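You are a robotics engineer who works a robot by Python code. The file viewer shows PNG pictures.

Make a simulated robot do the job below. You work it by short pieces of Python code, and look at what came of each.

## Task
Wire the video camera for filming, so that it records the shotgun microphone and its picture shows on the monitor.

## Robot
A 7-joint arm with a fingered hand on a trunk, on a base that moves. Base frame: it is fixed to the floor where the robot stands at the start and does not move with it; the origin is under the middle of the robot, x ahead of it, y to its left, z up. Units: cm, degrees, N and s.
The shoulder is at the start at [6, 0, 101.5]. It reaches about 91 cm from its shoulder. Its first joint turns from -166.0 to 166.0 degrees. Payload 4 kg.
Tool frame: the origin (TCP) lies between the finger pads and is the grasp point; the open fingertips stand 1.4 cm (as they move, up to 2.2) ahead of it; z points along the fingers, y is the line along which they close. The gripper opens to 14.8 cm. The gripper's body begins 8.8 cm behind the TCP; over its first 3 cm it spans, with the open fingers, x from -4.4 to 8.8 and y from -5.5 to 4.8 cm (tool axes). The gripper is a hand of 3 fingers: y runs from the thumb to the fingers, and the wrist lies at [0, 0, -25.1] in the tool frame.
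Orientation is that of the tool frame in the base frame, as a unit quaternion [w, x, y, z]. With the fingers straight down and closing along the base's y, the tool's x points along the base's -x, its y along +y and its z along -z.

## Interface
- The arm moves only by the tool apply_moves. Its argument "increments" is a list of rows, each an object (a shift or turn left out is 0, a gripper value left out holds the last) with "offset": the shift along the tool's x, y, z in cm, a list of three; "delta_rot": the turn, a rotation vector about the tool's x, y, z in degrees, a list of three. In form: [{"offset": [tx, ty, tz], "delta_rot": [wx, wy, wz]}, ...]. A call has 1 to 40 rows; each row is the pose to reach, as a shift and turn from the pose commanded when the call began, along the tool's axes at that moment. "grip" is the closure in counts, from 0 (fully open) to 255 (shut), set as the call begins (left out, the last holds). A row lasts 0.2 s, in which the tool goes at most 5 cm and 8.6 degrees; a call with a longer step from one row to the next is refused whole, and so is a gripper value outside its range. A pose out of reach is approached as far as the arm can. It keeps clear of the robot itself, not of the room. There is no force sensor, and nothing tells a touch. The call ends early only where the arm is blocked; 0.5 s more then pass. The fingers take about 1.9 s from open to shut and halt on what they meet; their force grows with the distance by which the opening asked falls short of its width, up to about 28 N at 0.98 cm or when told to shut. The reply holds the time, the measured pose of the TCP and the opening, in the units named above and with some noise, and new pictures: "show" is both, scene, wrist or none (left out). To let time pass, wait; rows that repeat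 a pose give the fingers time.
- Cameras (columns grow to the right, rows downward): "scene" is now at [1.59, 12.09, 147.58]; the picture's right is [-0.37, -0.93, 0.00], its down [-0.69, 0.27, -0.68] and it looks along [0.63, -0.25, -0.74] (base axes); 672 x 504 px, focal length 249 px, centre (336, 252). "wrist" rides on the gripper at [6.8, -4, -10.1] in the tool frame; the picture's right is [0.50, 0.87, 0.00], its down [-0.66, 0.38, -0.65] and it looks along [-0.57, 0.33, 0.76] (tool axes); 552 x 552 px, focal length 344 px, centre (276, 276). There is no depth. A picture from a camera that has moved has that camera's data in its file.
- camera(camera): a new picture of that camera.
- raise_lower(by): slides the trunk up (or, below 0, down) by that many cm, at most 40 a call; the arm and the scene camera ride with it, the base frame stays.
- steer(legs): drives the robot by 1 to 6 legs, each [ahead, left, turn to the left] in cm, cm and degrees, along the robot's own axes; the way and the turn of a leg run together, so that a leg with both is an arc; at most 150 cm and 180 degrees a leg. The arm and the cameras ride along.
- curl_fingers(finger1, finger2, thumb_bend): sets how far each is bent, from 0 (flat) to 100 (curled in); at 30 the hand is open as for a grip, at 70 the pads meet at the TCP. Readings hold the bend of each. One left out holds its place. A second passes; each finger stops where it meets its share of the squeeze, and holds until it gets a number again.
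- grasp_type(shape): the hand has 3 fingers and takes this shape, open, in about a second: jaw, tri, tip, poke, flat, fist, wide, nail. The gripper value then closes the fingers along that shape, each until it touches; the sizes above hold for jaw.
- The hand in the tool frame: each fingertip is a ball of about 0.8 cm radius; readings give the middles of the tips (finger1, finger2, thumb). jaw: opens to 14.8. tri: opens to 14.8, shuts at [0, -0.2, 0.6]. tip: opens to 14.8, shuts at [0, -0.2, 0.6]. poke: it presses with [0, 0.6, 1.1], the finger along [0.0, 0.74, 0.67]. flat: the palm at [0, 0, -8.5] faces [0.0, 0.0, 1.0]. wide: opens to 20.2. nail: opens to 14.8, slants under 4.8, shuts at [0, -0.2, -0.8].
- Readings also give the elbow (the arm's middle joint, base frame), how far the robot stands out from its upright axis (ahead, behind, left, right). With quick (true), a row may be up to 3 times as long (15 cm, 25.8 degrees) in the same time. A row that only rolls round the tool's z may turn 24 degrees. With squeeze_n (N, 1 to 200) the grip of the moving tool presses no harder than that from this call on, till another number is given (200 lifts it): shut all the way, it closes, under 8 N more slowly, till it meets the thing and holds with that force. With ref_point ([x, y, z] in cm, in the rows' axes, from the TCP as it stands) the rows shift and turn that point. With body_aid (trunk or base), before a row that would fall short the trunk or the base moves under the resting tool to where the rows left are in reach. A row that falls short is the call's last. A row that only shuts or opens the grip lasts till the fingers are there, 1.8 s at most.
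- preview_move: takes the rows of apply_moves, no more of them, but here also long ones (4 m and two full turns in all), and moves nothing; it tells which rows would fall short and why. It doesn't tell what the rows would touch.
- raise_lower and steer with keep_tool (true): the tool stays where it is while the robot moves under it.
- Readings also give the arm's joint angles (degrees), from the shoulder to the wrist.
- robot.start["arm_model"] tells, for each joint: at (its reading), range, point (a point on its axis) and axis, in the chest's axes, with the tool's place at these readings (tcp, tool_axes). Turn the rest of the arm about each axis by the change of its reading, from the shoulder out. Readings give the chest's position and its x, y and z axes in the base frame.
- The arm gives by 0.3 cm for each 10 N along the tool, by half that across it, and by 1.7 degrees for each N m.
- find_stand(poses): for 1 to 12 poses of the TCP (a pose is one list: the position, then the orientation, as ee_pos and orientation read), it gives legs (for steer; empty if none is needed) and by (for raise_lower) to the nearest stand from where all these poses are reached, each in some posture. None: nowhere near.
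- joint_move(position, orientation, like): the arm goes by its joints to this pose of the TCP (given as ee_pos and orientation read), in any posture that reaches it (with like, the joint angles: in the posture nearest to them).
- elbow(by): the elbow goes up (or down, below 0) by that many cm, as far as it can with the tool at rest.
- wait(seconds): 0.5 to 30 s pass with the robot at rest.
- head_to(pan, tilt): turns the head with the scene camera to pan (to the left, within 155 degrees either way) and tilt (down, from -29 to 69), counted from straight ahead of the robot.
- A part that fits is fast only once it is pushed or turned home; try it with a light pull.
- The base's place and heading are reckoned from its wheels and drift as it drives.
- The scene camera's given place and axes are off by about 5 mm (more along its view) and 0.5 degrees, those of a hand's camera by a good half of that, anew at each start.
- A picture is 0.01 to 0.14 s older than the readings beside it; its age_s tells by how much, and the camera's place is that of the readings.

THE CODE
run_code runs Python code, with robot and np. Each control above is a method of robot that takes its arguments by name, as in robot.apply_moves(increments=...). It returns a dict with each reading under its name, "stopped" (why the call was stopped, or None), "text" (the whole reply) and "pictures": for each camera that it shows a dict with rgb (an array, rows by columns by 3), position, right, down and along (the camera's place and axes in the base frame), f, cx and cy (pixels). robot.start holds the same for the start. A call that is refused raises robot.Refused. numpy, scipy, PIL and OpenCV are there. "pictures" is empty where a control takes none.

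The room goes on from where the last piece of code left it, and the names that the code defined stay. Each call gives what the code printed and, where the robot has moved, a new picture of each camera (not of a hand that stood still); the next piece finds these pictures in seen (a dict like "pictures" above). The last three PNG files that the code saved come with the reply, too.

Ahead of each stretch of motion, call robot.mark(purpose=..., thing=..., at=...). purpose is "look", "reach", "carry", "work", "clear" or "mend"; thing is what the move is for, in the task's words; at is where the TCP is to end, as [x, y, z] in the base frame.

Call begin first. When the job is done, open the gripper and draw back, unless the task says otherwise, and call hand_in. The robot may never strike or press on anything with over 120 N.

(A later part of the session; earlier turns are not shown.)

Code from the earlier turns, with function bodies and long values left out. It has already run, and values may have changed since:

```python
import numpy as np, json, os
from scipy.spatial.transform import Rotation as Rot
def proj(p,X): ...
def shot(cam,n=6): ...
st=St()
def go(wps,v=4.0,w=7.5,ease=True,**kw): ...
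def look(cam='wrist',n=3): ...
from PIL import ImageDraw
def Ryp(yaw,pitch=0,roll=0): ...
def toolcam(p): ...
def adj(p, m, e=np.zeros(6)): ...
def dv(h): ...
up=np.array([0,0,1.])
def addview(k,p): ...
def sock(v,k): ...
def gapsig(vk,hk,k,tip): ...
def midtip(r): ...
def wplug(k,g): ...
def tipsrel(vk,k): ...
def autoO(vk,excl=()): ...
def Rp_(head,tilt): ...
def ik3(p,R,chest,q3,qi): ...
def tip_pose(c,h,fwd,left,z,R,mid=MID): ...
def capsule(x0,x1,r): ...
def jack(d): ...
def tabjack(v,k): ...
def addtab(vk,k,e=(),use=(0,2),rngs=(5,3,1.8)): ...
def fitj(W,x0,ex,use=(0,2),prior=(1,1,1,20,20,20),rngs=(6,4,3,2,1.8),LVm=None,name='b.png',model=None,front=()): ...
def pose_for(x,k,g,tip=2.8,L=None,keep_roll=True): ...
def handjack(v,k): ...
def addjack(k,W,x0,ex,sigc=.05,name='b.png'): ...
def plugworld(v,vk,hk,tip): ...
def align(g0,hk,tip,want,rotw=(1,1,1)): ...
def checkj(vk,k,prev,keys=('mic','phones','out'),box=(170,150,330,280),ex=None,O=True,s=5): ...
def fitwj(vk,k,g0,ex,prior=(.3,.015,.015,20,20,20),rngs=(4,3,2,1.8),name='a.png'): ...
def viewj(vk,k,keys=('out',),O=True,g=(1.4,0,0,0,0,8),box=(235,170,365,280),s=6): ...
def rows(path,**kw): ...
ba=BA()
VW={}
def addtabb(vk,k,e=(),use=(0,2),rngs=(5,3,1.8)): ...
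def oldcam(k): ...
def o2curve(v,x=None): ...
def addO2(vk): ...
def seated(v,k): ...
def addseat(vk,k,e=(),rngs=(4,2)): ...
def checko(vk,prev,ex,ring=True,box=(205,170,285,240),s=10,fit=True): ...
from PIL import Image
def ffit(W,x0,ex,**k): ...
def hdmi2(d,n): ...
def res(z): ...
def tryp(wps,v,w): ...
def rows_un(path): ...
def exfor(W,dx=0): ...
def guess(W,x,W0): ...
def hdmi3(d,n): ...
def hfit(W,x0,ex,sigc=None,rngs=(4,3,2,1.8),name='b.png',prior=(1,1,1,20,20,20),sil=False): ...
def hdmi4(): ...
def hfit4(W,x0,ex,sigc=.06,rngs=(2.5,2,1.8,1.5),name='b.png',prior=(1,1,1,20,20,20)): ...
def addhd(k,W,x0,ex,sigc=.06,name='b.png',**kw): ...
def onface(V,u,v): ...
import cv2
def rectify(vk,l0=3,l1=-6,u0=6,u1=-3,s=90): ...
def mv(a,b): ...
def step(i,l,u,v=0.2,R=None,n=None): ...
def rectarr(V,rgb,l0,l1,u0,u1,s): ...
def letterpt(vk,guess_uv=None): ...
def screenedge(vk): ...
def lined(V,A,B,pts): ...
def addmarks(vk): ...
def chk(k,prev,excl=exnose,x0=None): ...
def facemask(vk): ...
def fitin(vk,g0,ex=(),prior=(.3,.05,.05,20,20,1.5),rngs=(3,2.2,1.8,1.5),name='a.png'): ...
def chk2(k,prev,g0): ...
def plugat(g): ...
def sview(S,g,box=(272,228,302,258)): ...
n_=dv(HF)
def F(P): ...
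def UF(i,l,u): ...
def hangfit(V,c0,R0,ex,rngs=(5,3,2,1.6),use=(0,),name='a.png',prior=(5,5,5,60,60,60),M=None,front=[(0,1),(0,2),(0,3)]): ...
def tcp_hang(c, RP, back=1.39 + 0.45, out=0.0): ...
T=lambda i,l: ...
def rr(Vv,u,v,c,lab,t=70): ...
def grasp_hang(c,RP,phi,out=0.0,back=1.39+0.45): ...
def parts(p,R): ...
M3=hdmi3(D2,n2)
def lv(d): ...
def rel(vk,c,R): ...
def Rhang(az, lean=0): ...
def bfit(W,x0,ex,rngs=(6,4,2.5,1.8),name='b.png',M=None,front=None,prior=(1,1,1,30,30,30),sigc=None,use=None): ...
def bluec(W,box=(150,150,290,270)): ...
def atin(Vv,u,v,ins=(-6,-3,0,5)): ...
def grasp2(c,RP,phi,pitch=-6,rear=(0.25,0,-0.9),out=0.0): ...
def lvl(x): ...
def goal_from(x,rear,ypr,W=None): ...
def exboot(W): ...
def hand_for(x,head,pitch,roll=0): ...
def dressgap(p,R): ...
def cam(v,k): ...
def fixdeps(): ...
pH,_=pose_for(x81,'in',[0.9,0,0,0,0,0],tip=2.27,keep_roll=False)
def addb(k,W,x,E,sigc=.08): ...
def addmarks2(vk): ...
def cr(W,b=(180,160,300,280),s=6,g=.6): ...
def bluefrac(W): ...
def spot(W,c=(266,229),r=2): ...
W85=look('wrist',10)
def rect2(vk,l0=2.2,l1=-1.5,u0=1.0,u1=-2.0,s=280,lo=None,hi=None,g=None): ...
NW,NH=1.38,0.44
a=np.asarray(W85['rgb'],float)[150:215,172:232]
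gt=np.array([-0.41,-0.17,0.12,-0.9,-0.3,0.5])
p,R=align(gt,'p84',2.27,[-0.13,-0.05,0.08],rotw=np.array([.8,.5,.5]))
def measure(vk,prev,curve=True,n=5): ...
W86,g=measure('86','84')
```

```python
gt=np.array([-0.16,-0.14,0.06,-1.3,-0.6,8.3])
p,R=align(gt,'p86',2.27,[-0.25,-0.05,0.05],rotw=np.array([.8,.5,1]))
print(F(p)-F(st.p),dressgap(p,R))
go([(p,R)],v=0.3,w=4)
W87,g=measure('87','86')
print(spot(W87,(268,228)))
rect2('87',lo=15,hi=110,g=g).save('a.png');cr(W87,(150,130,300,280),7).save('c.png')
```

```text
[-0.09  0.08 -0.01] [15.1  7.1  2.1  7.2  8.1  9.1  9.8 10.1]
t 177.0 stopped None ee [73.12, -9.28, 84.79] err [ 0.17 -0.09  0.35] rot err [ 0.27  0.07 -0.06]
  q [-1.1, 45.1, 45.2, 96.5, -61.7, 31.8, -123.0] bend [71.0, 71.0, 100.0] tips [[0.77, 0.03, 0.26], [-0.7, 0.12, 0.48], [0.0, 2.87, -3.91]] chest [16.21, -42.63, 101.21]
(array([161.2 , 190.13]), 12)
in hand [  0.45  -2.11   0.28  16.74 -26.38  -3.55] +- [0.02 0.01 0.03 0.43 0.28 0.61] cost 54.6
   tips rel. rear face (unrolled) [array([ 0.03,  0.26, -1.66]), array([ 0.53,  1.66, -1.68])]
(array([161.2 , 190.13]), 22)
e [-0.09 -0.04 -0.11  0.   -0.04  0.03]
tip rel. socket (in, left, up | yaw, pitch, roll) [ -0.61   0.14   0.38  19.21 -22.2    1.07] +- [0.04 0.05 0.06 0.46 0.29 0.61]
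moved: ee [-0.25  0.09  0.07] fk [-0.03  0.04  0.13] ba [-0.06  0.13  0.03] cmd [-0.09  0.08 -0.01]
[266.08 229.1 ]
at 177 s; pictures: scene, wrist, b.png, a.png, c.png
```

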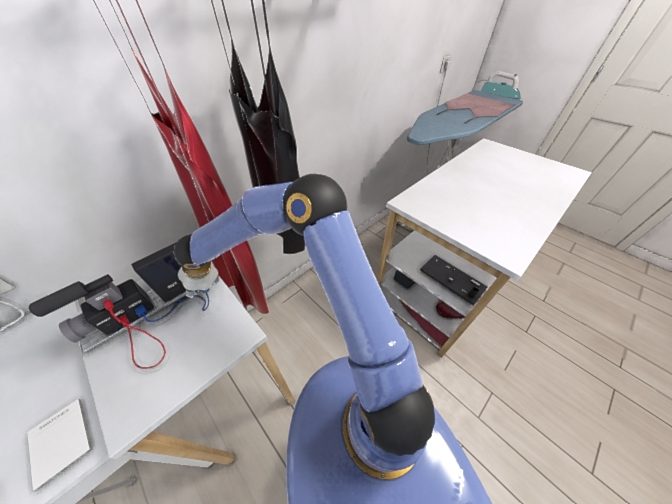

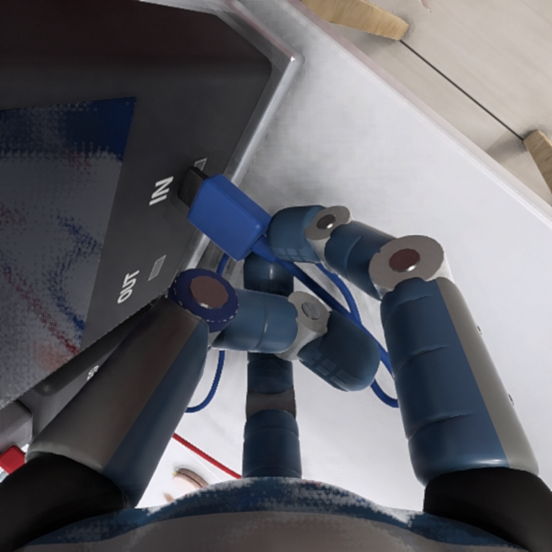

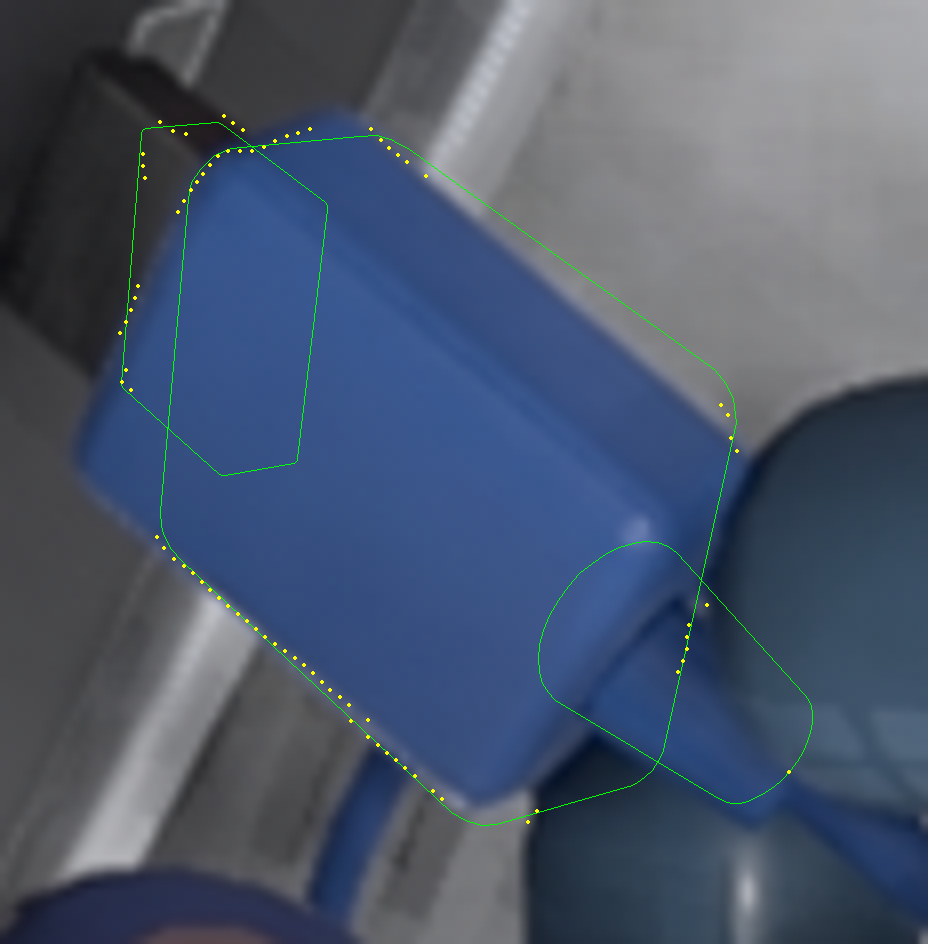

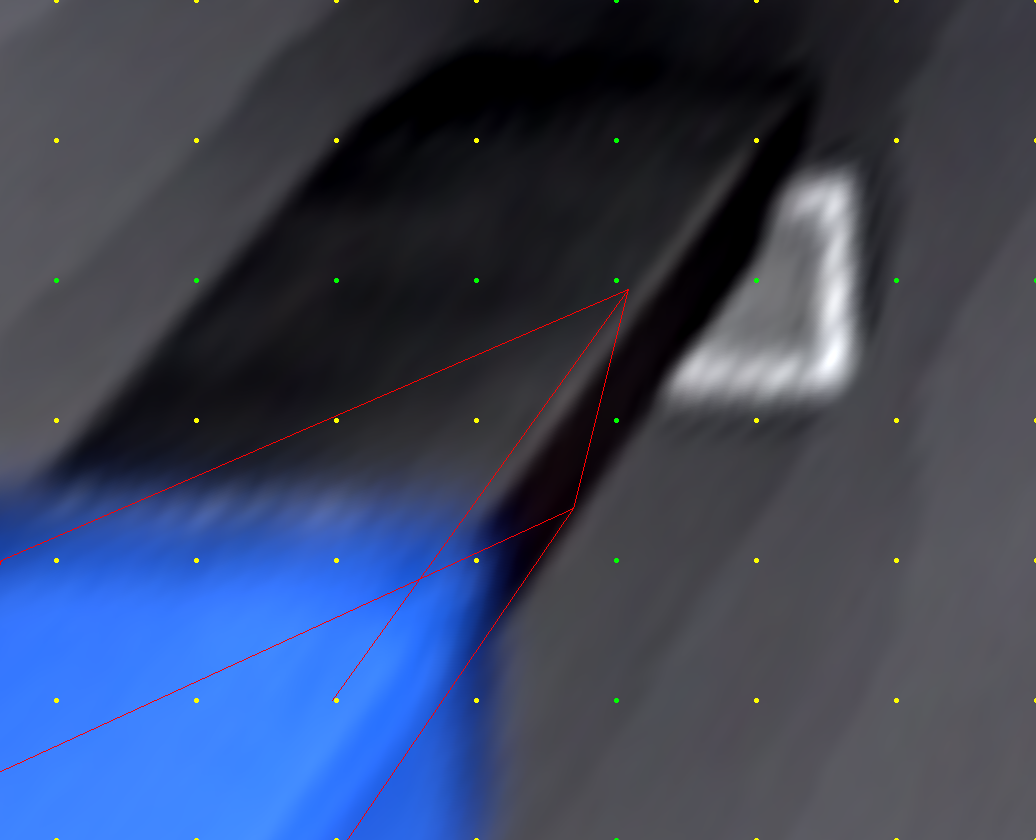

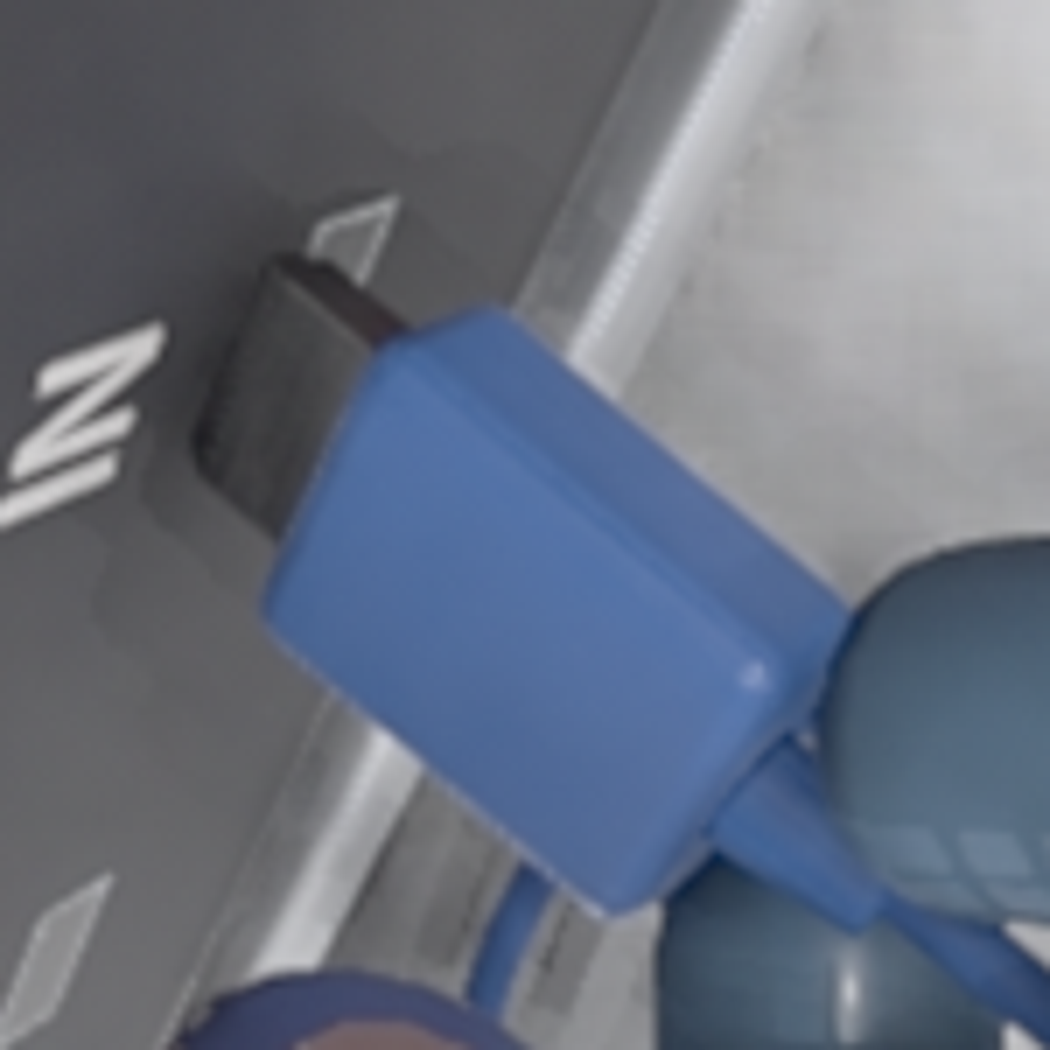

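```python
d=np.array(W87['r']['fingertips'][:2]).mean(0)-np.array(W86['r']['fingertips'][:2]).mean(0);print(d)
V=adj(toolcam(W87),ba.v['m']);x0=ba.v['p86'].copy();x0[:3]+=d*1.1;x0[5]=-5
print(proj(V,x0[:3]))
x,E=bfit(W87,x0,exboot(W87),rngs=(6,4,2.5,1.8));addb('p87',W87,x,E);ba.solve(2)
g=gapsig('87','p87','in',2.27)
rect2('87',lo=15,hi=110,g=g,u0=1.5,u1=-1.5).save('a.png')
```

```text
[ 0.07 -0.42 -0.26]
[229.09 215.34]
in hand [-0.08 -2.07  1.05 -0.97 -2.63 -1.13] +- [0.02 0.01 0.03 0.39 0.61 1.17] cost 47.9
   tips rel. rear face (unrolled) [array([-0.83, -0.89, -0.28]), array([-0.83,  0.58, -0.51])]
tip rel. socket (in, left, up | yaw, pitch, roll) [-0.01 -0.02  0.62  0.31 -0.54  4.3 ] +- [0.03 0.05 0.06 0.45 0.57 1.15]
at 177 s; pictures: b.png, a.png
```

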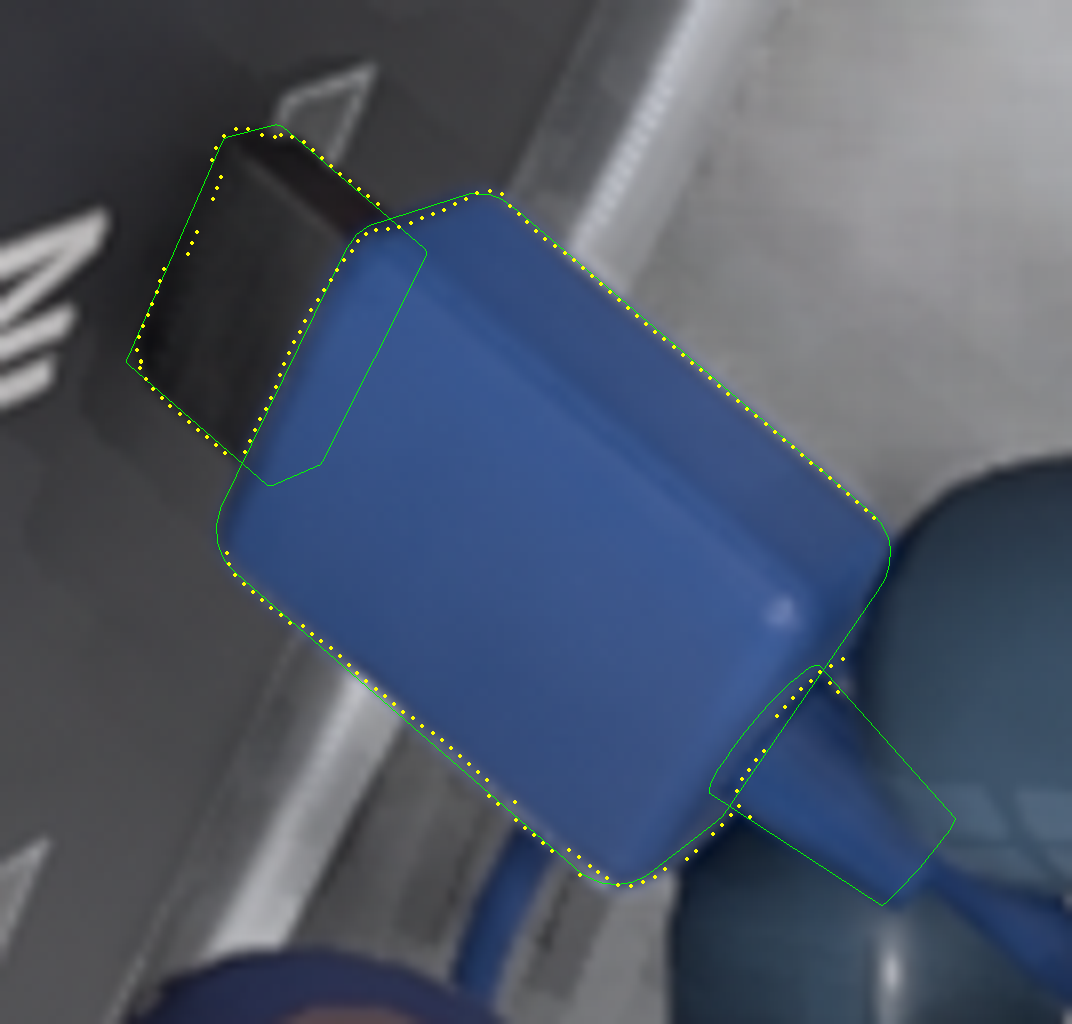

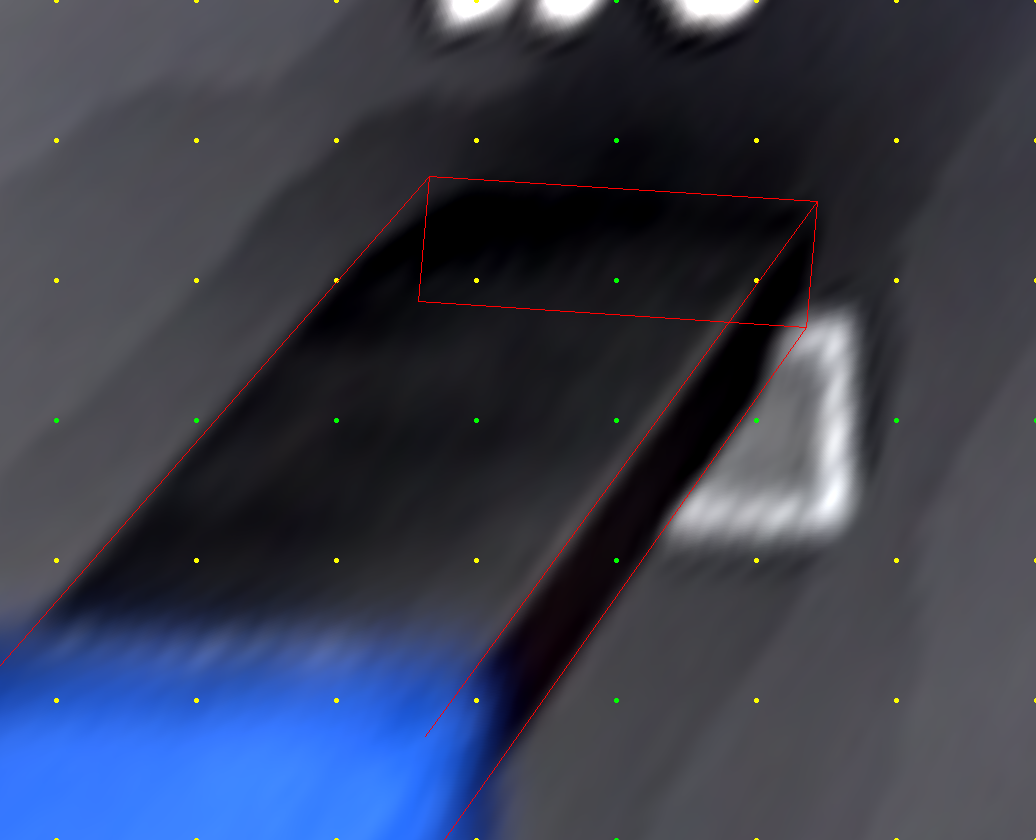

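```python
gt=g.copy();gt[5]=5.3
p,R=align(gt,'p87',2.27,[-0.17,-0.03,0.04],rotw=np.array([.5,.5,1]))
print(F(p)-F(st.p))
pm=(p+st.p)/2-0.1*n_+0.15*up;Rm=Rot.from_matrix([st.R,R]).mean().as_matrix()
go([(pm,Rm),(p,R)],v=0.3,w=4)
def measure(vk,prev,n=5,x0=None):
    shot('wrist',1);W=look('wrist',n);addview(vk,W)
    addmarks2(vk);ba.solve(2)
    d=np.array(W['r']['fingertips'][:2]).mean(0)-np.array(VW[prev]['r']['fingertips'][:2]).mean(0)
    if x0 is None:
        x0=ba.v['p'+prev].copy()
        if np.linalg.norm(d)>.15: x0[:3]+=d
    x,E=bfit(W,x0,exboot(W));addb('p'+vk,W,x,E);print(addmarks2(vk));ba.solve(2)
    print('e',ba.v['e'+vk]);g=gapsig(vk,'p'+vk,'in',2.27);mv(prev,vk);return W,g
W88,g=measure('88','87')
rect2('88',lo=15,hi=110,g=g,u0=1.2,u1=-1.8).save('a.png');cr(W88,(150,130,300,280),7).save('c.png')
```

```text
[-0.16  0.   -0.59]
t 178.0 stopped None ee [73.02, -9.15, 84.1] err [0.22 0.1  0.25] rot err [ 0.23  0.24 -0.29]
  q [-6.2, 44.4, 41.4, 96.3, -65.3, 34.7, -119.0] bend [71.0, 71.0, 100.0] tips [[0.77, 0.03, 0.26], [-0.7, 0.12, 0.48], [0.0, 2.87, -3.91]] chest [16.19, -42.59, 101.21]
in hand [ 0.02 -2.13  0.98 -1.11 -2.97 -0.82] +- [0.01 0.01 0.03 0.36 0.53 0.98] cost 28.7
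   tips rel. rear face (unrolled) [array([-0.83, -0.8 , -0.38]), array([-0.84,  0.67, -0.61])]
(array([145.51, 185.12]), 21)
e [-0.06  0.04 -0.06 -0.02 -0.04  0.02]
tip rel. socket (in, left, up | yaw, pitch, roll) [-0.27 -0.04  0.1  -0.16 -0.57 -0.61] +- [0.04 0.04 0.06 0.38 0.53 0.98]
moved: ee [-0.04  0.16 -0.69] fk [-0.3   0.17 -0.66] ba [-0.25  0.07 -0.61] cmd [-0.16  0.   -0.59]
at 178 s; pictures: scene, wrist, b.png, a.png, c.png
```

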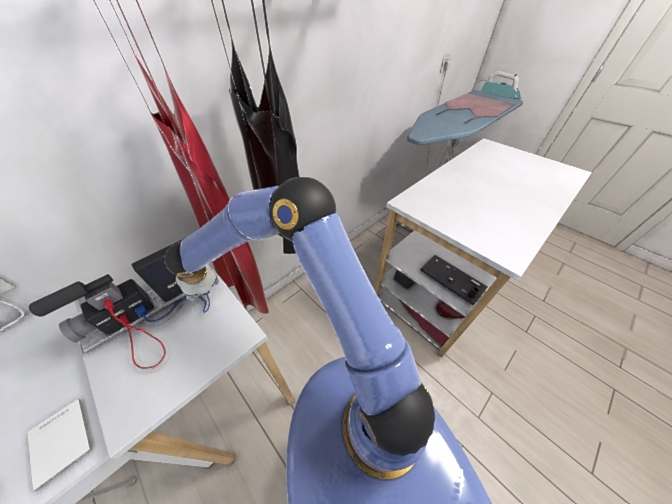

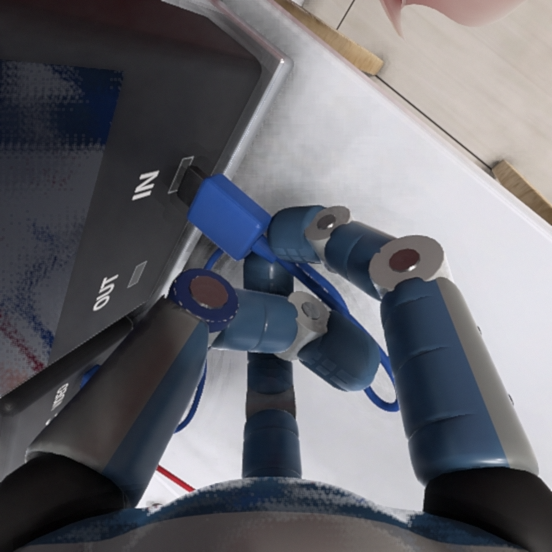

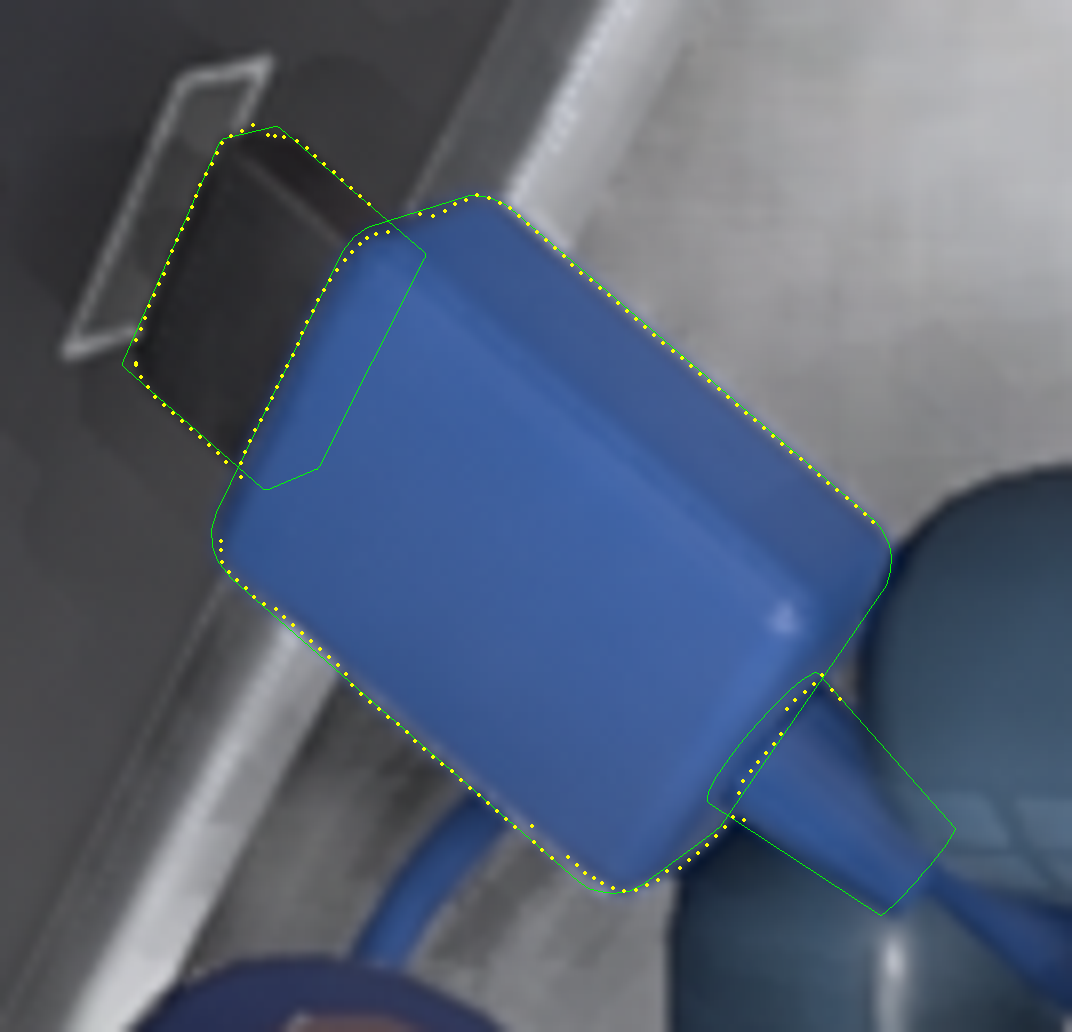

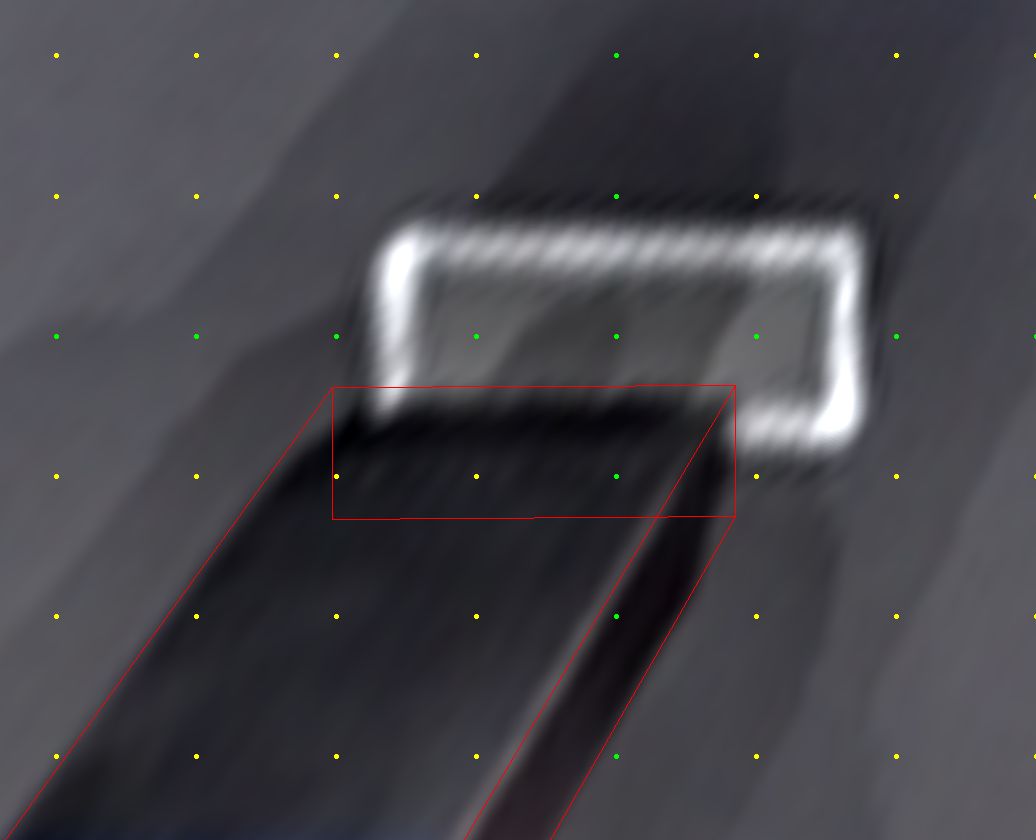

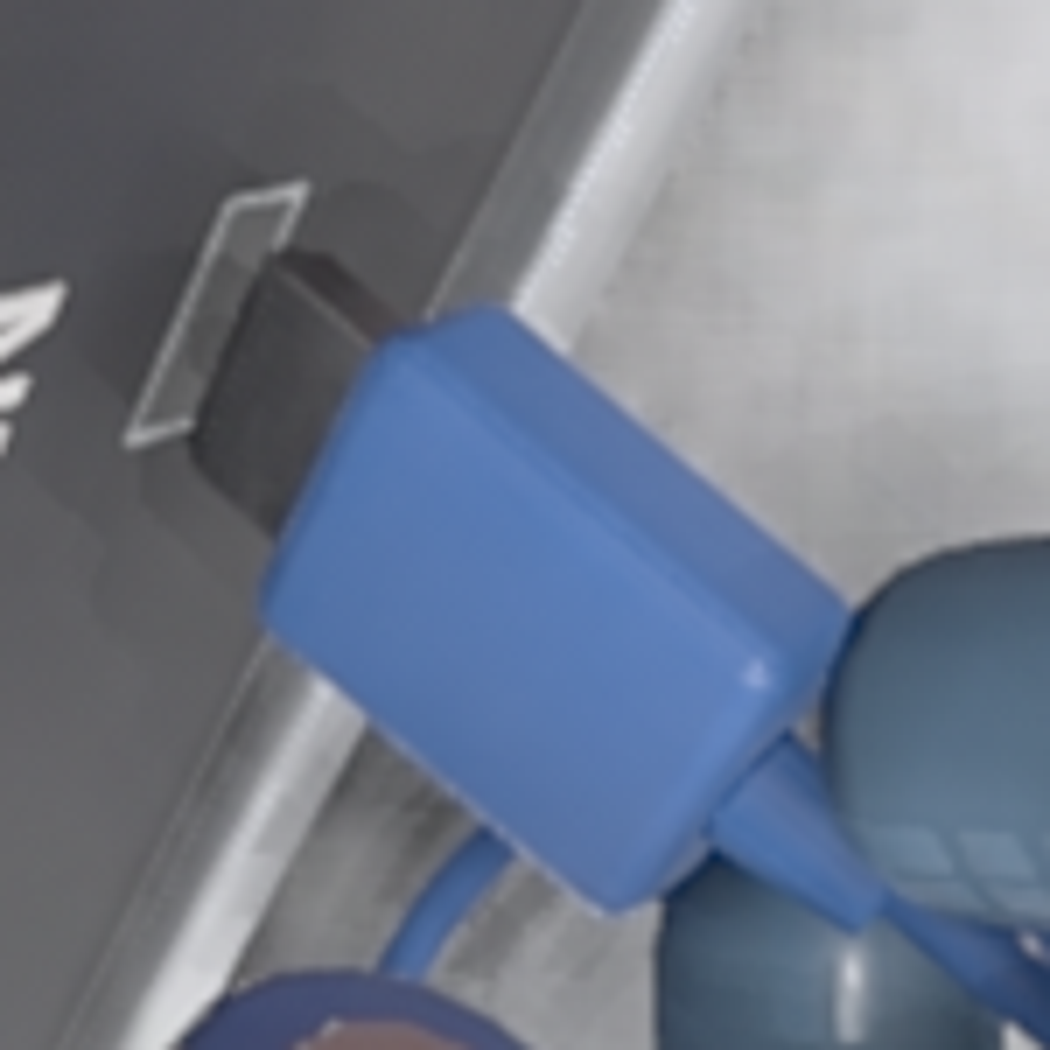

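```python
step(0.55,0.0,-0.03,v=0.2)
W89,g=measure('89','88')
rect2('89',lo=15,hi=110,g=g,u0=1.2,u1=-1.8).save('a.png');cr(W89,(150,130,300,280),7).save('c.png')
```

```text
t 178.9 stopped None ee [73.42, -9.08, 84.23] err [ 0.1  -0.04  0.41] rot err [ 0.23  0.24 -0.29]
  q [-6.3, 45.1, 41.5, 95.1, -64.9, 35.2, -119.9] bend [71.0, 71.0, 100.0] tips [[0.7, 0.11, 0.44], [-0.7, 0.12, 0.48], [0.0, 2.87, -3.91]] chest [16.19, -42.63, 101.21]
in hand [-0.02 -2.05  1.03  1.26 -6.6   2.59] +- [0.02 0.01 0.03 0.36 0.54 0.97] cost 36.0
   tips rel. rear face (unrolled) [array([-0.78, -0.67, -0.63]), array([-0.73,  0.73, -0.67])]
(array([153.4 , 194.71]), 19)
e [-0.05  0.04 -0.05 -0.01 -0.   -0.01]
tip rel. socket (in, left, up | yaw, pitch, roll) [ 0.14  0.08 -0.22  2.14 -4.14  2.82] +- [0.03 0.04 0.06 0.38 0.55 0.98]
moved: ee [ 0.4  -0.08  0.13] fk [ 0.44 -0.05 -0.03] ba [ 0.45 -0.02 -0.08] cmd [ 0.55 -0.   -0.03]
at 179 s; pictures: scene, wrist, b.png, a.png, c.png
```

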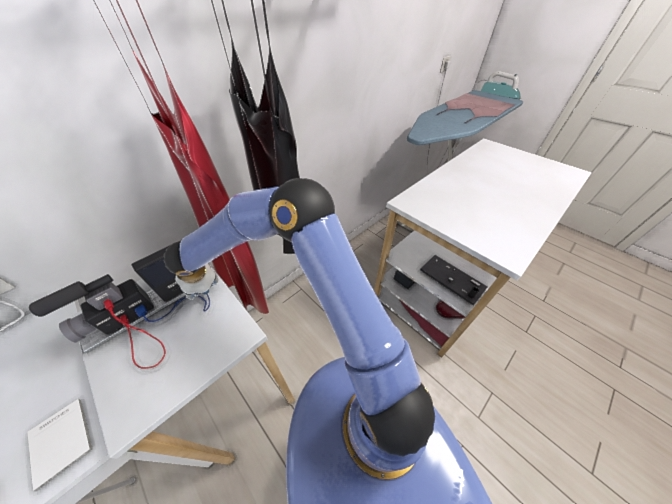

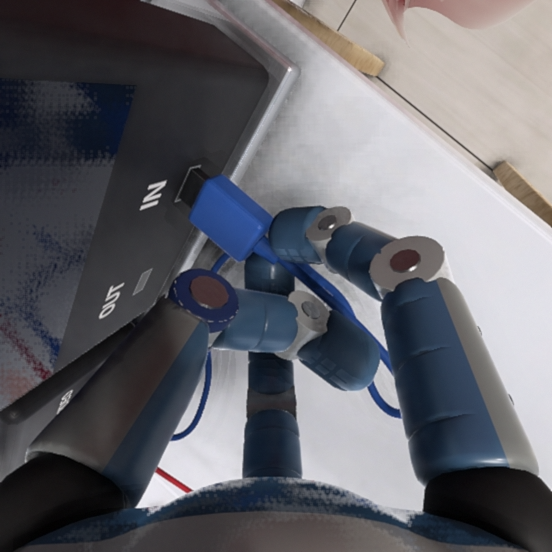

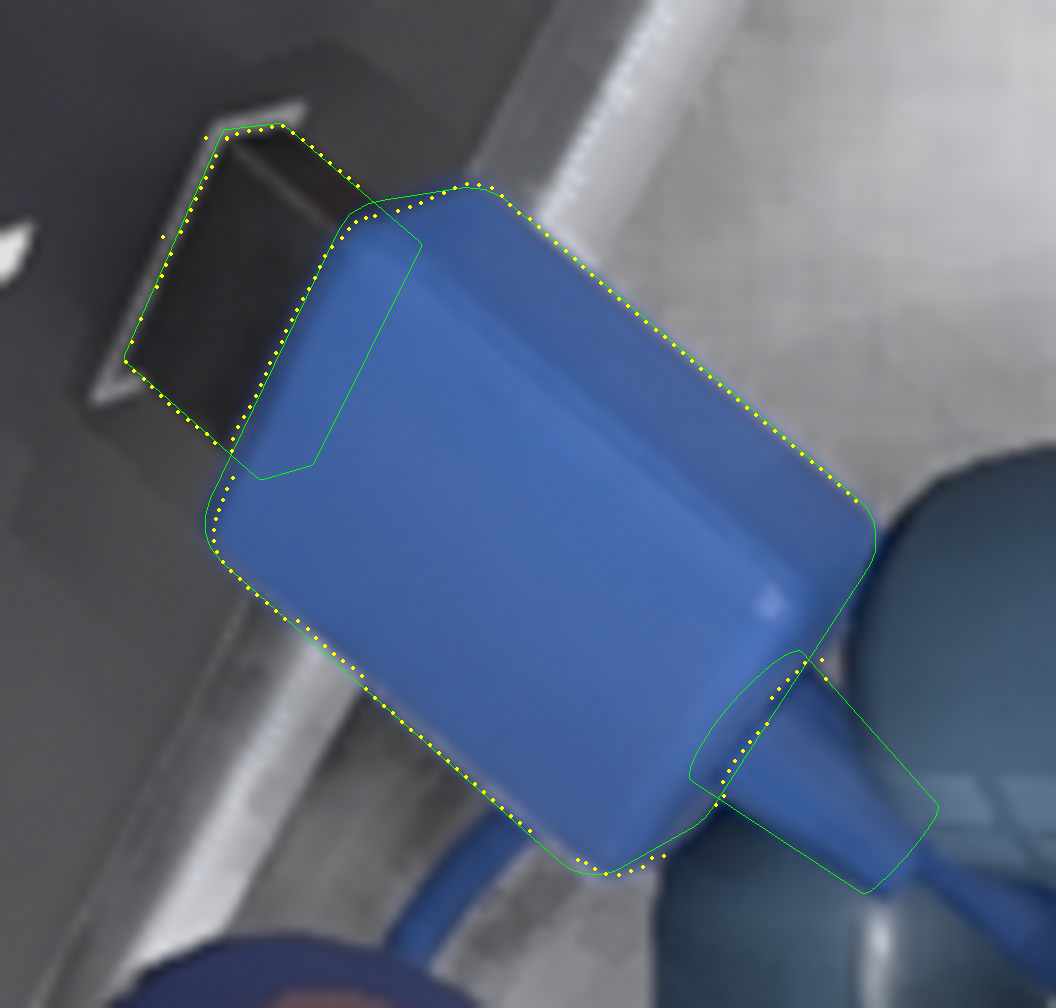

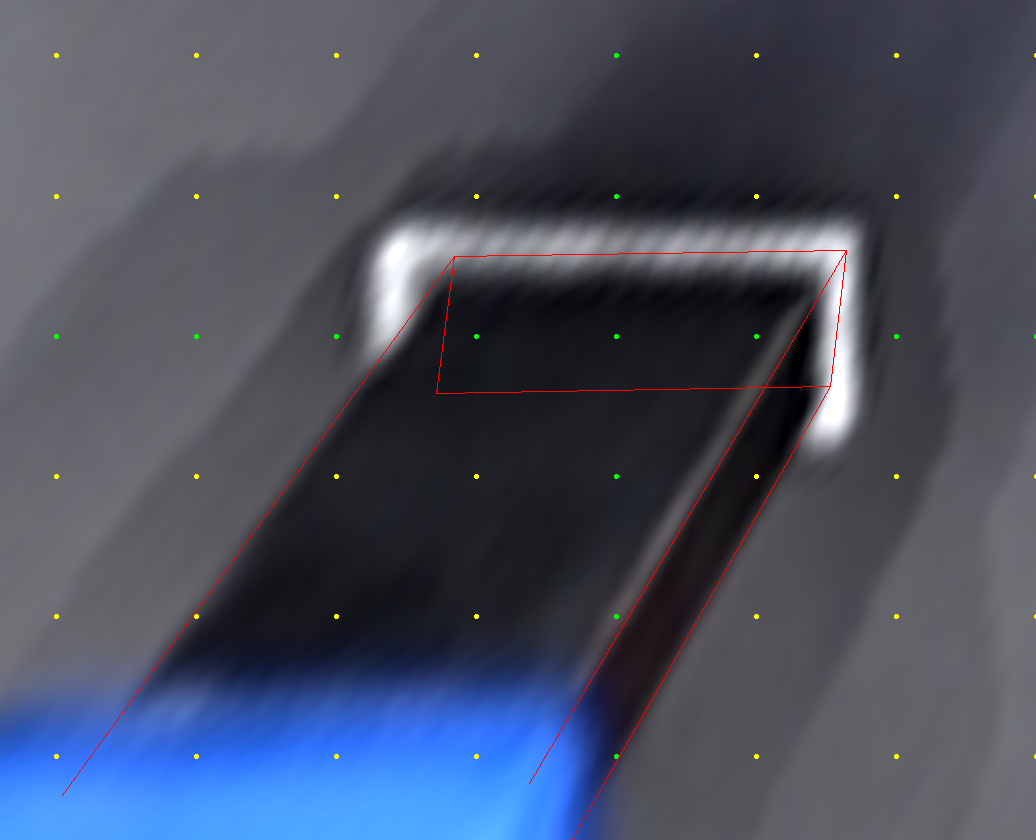

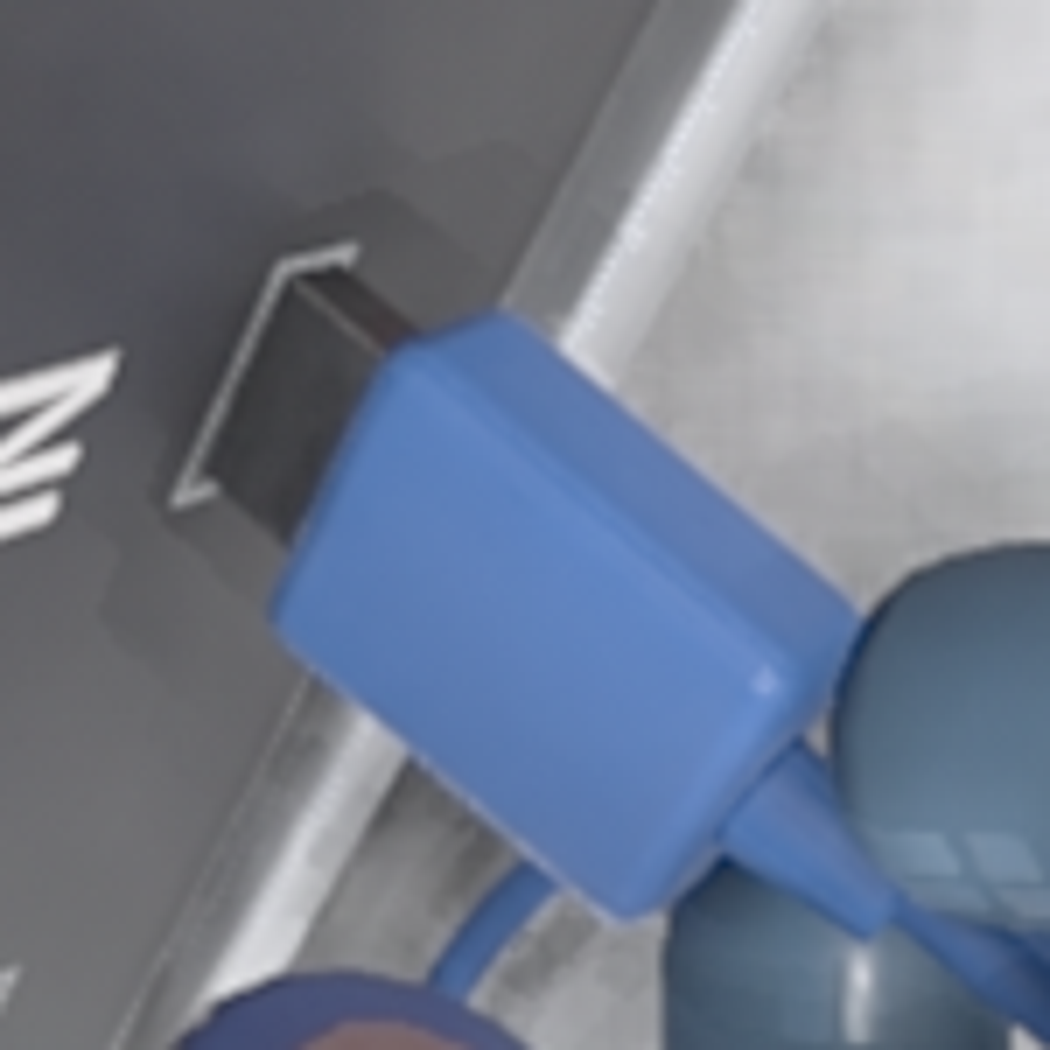

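```python
gi=fitin('89',[0.12,0,0,0,-1,0],exboot(W89));tipsrel('89','in');tipsrel('88','in')
```

```text
plug tip rel. socket [ 0.12 -0.06 -0.01 -0.38 -0.39  1.11] +- [0.01 0.02 0.03 0.5  0.78 0.74] cost 19.0
tcp [-4.42 -0.06 -0.08] tips [array([-4.3 , -0.76, -0.52]), array([-4.31,  0.64, -0.56]), array([-8.76, -0.14,  2.07])]
tcp [-4.87 -0.04 -0.  ] tips [array([-4.77, -0.81, -0.25]), array([-4.77,  0.66, -0.48]), array([-9.22, -0.11,  2.14])]
at 179 s; pictures: a.png
```

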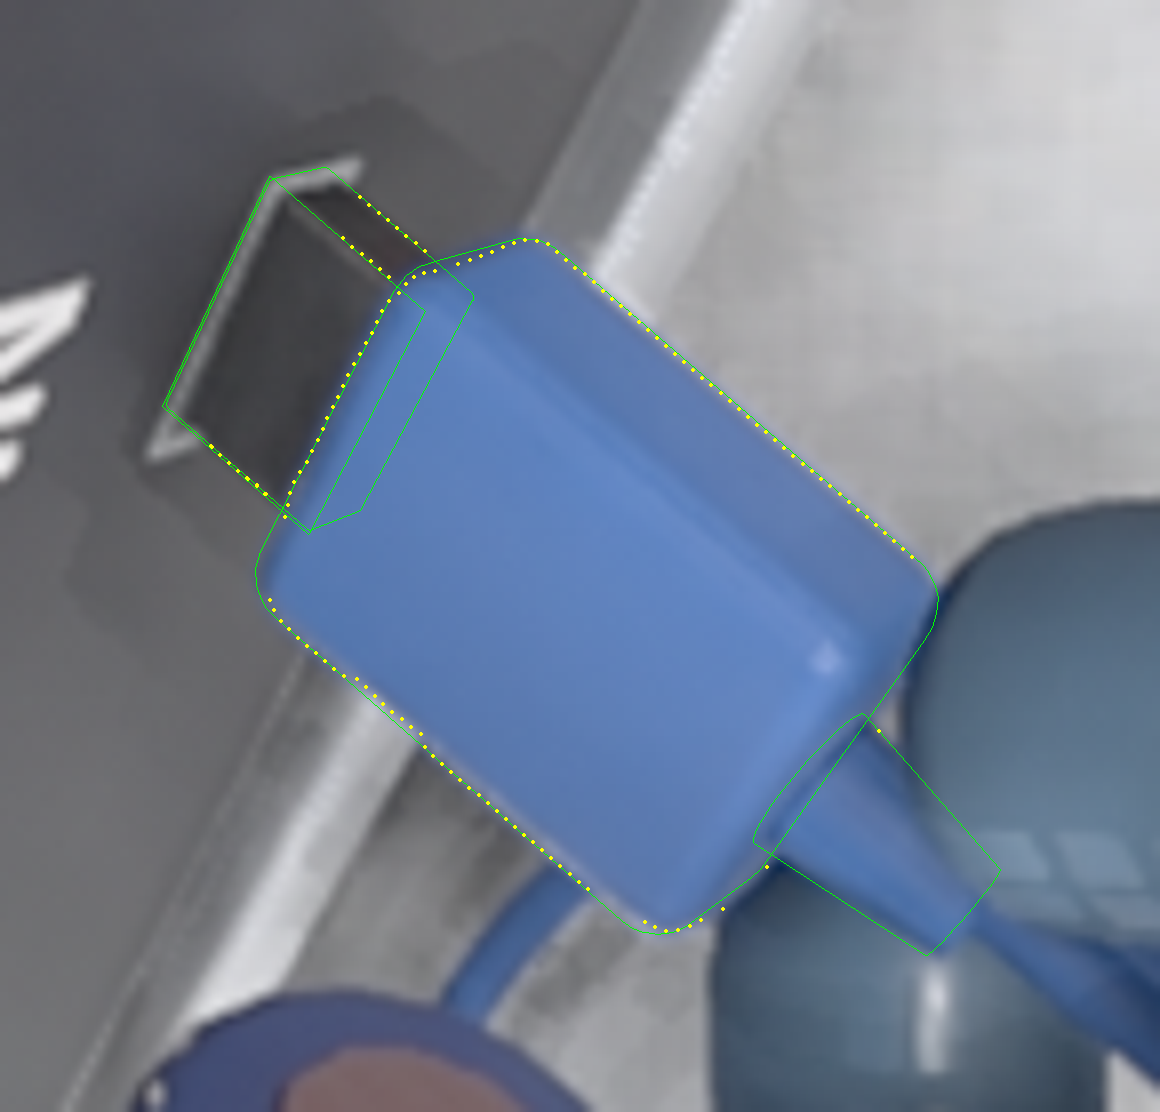

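```python
step(0.6,0.02,0.02,v=0.2)
def measin(vk,prev,g0):
    shot('wrist',1);W=look('wrist',5);addview(vk,W);addmarks2(vk);ba.solve(2);addmarks2(vk);ba.solve(2)
    gi=fitin(vk,g0,exboot(W),rngs=(5,3,2.2,1.8,1.5));tipsrel(vk,'in');mv(prev,vk);cr(W,(150,130,300,280),7).save('c.png');return W,gi
W90,gi=measin('90','89',[0.5,0,0,0,0,0])
```

```text
t 180.4 stopped None ee [73.82, -8.88, 83.98] err [-0.04 -0.08  0.14] rot err [ 0.23  0.24 -0.29]
  q [-6.4, 46.1, 41.6, 93.5, -64.5, 35.8, -121.0] bend [69.0, 69.0, 100.0] tips [[0.81, 0.51, 0.72], [-0.79, 0.47, 0.7], [0.03, 2.83, -4.08]] chest [16.3, -42.57, 101.23]
plug tip rel. socket [ 0.4  -0.04  0.03  0.87 -6.62  0.14] +- [0.01 0.02 0.03 0.47 0.72 0.79] cost 30.5
tcp [-3.84 -0.04 -0.11] tips [array([-3.95, -0.85, -0.99]), array([-3.94,  0.75, -0.95]), array([-8.22, -0.15,  2.22])]
moved: ee [ 0.45  0.04 -0.25] fk [ 0.74 -0.07 -0.08] ba [ 0.58  0.02 -0.03] cmd [0.6  0.02 0.02]
at 181 s; pictures: scene, wrist, a.png, c.png
```

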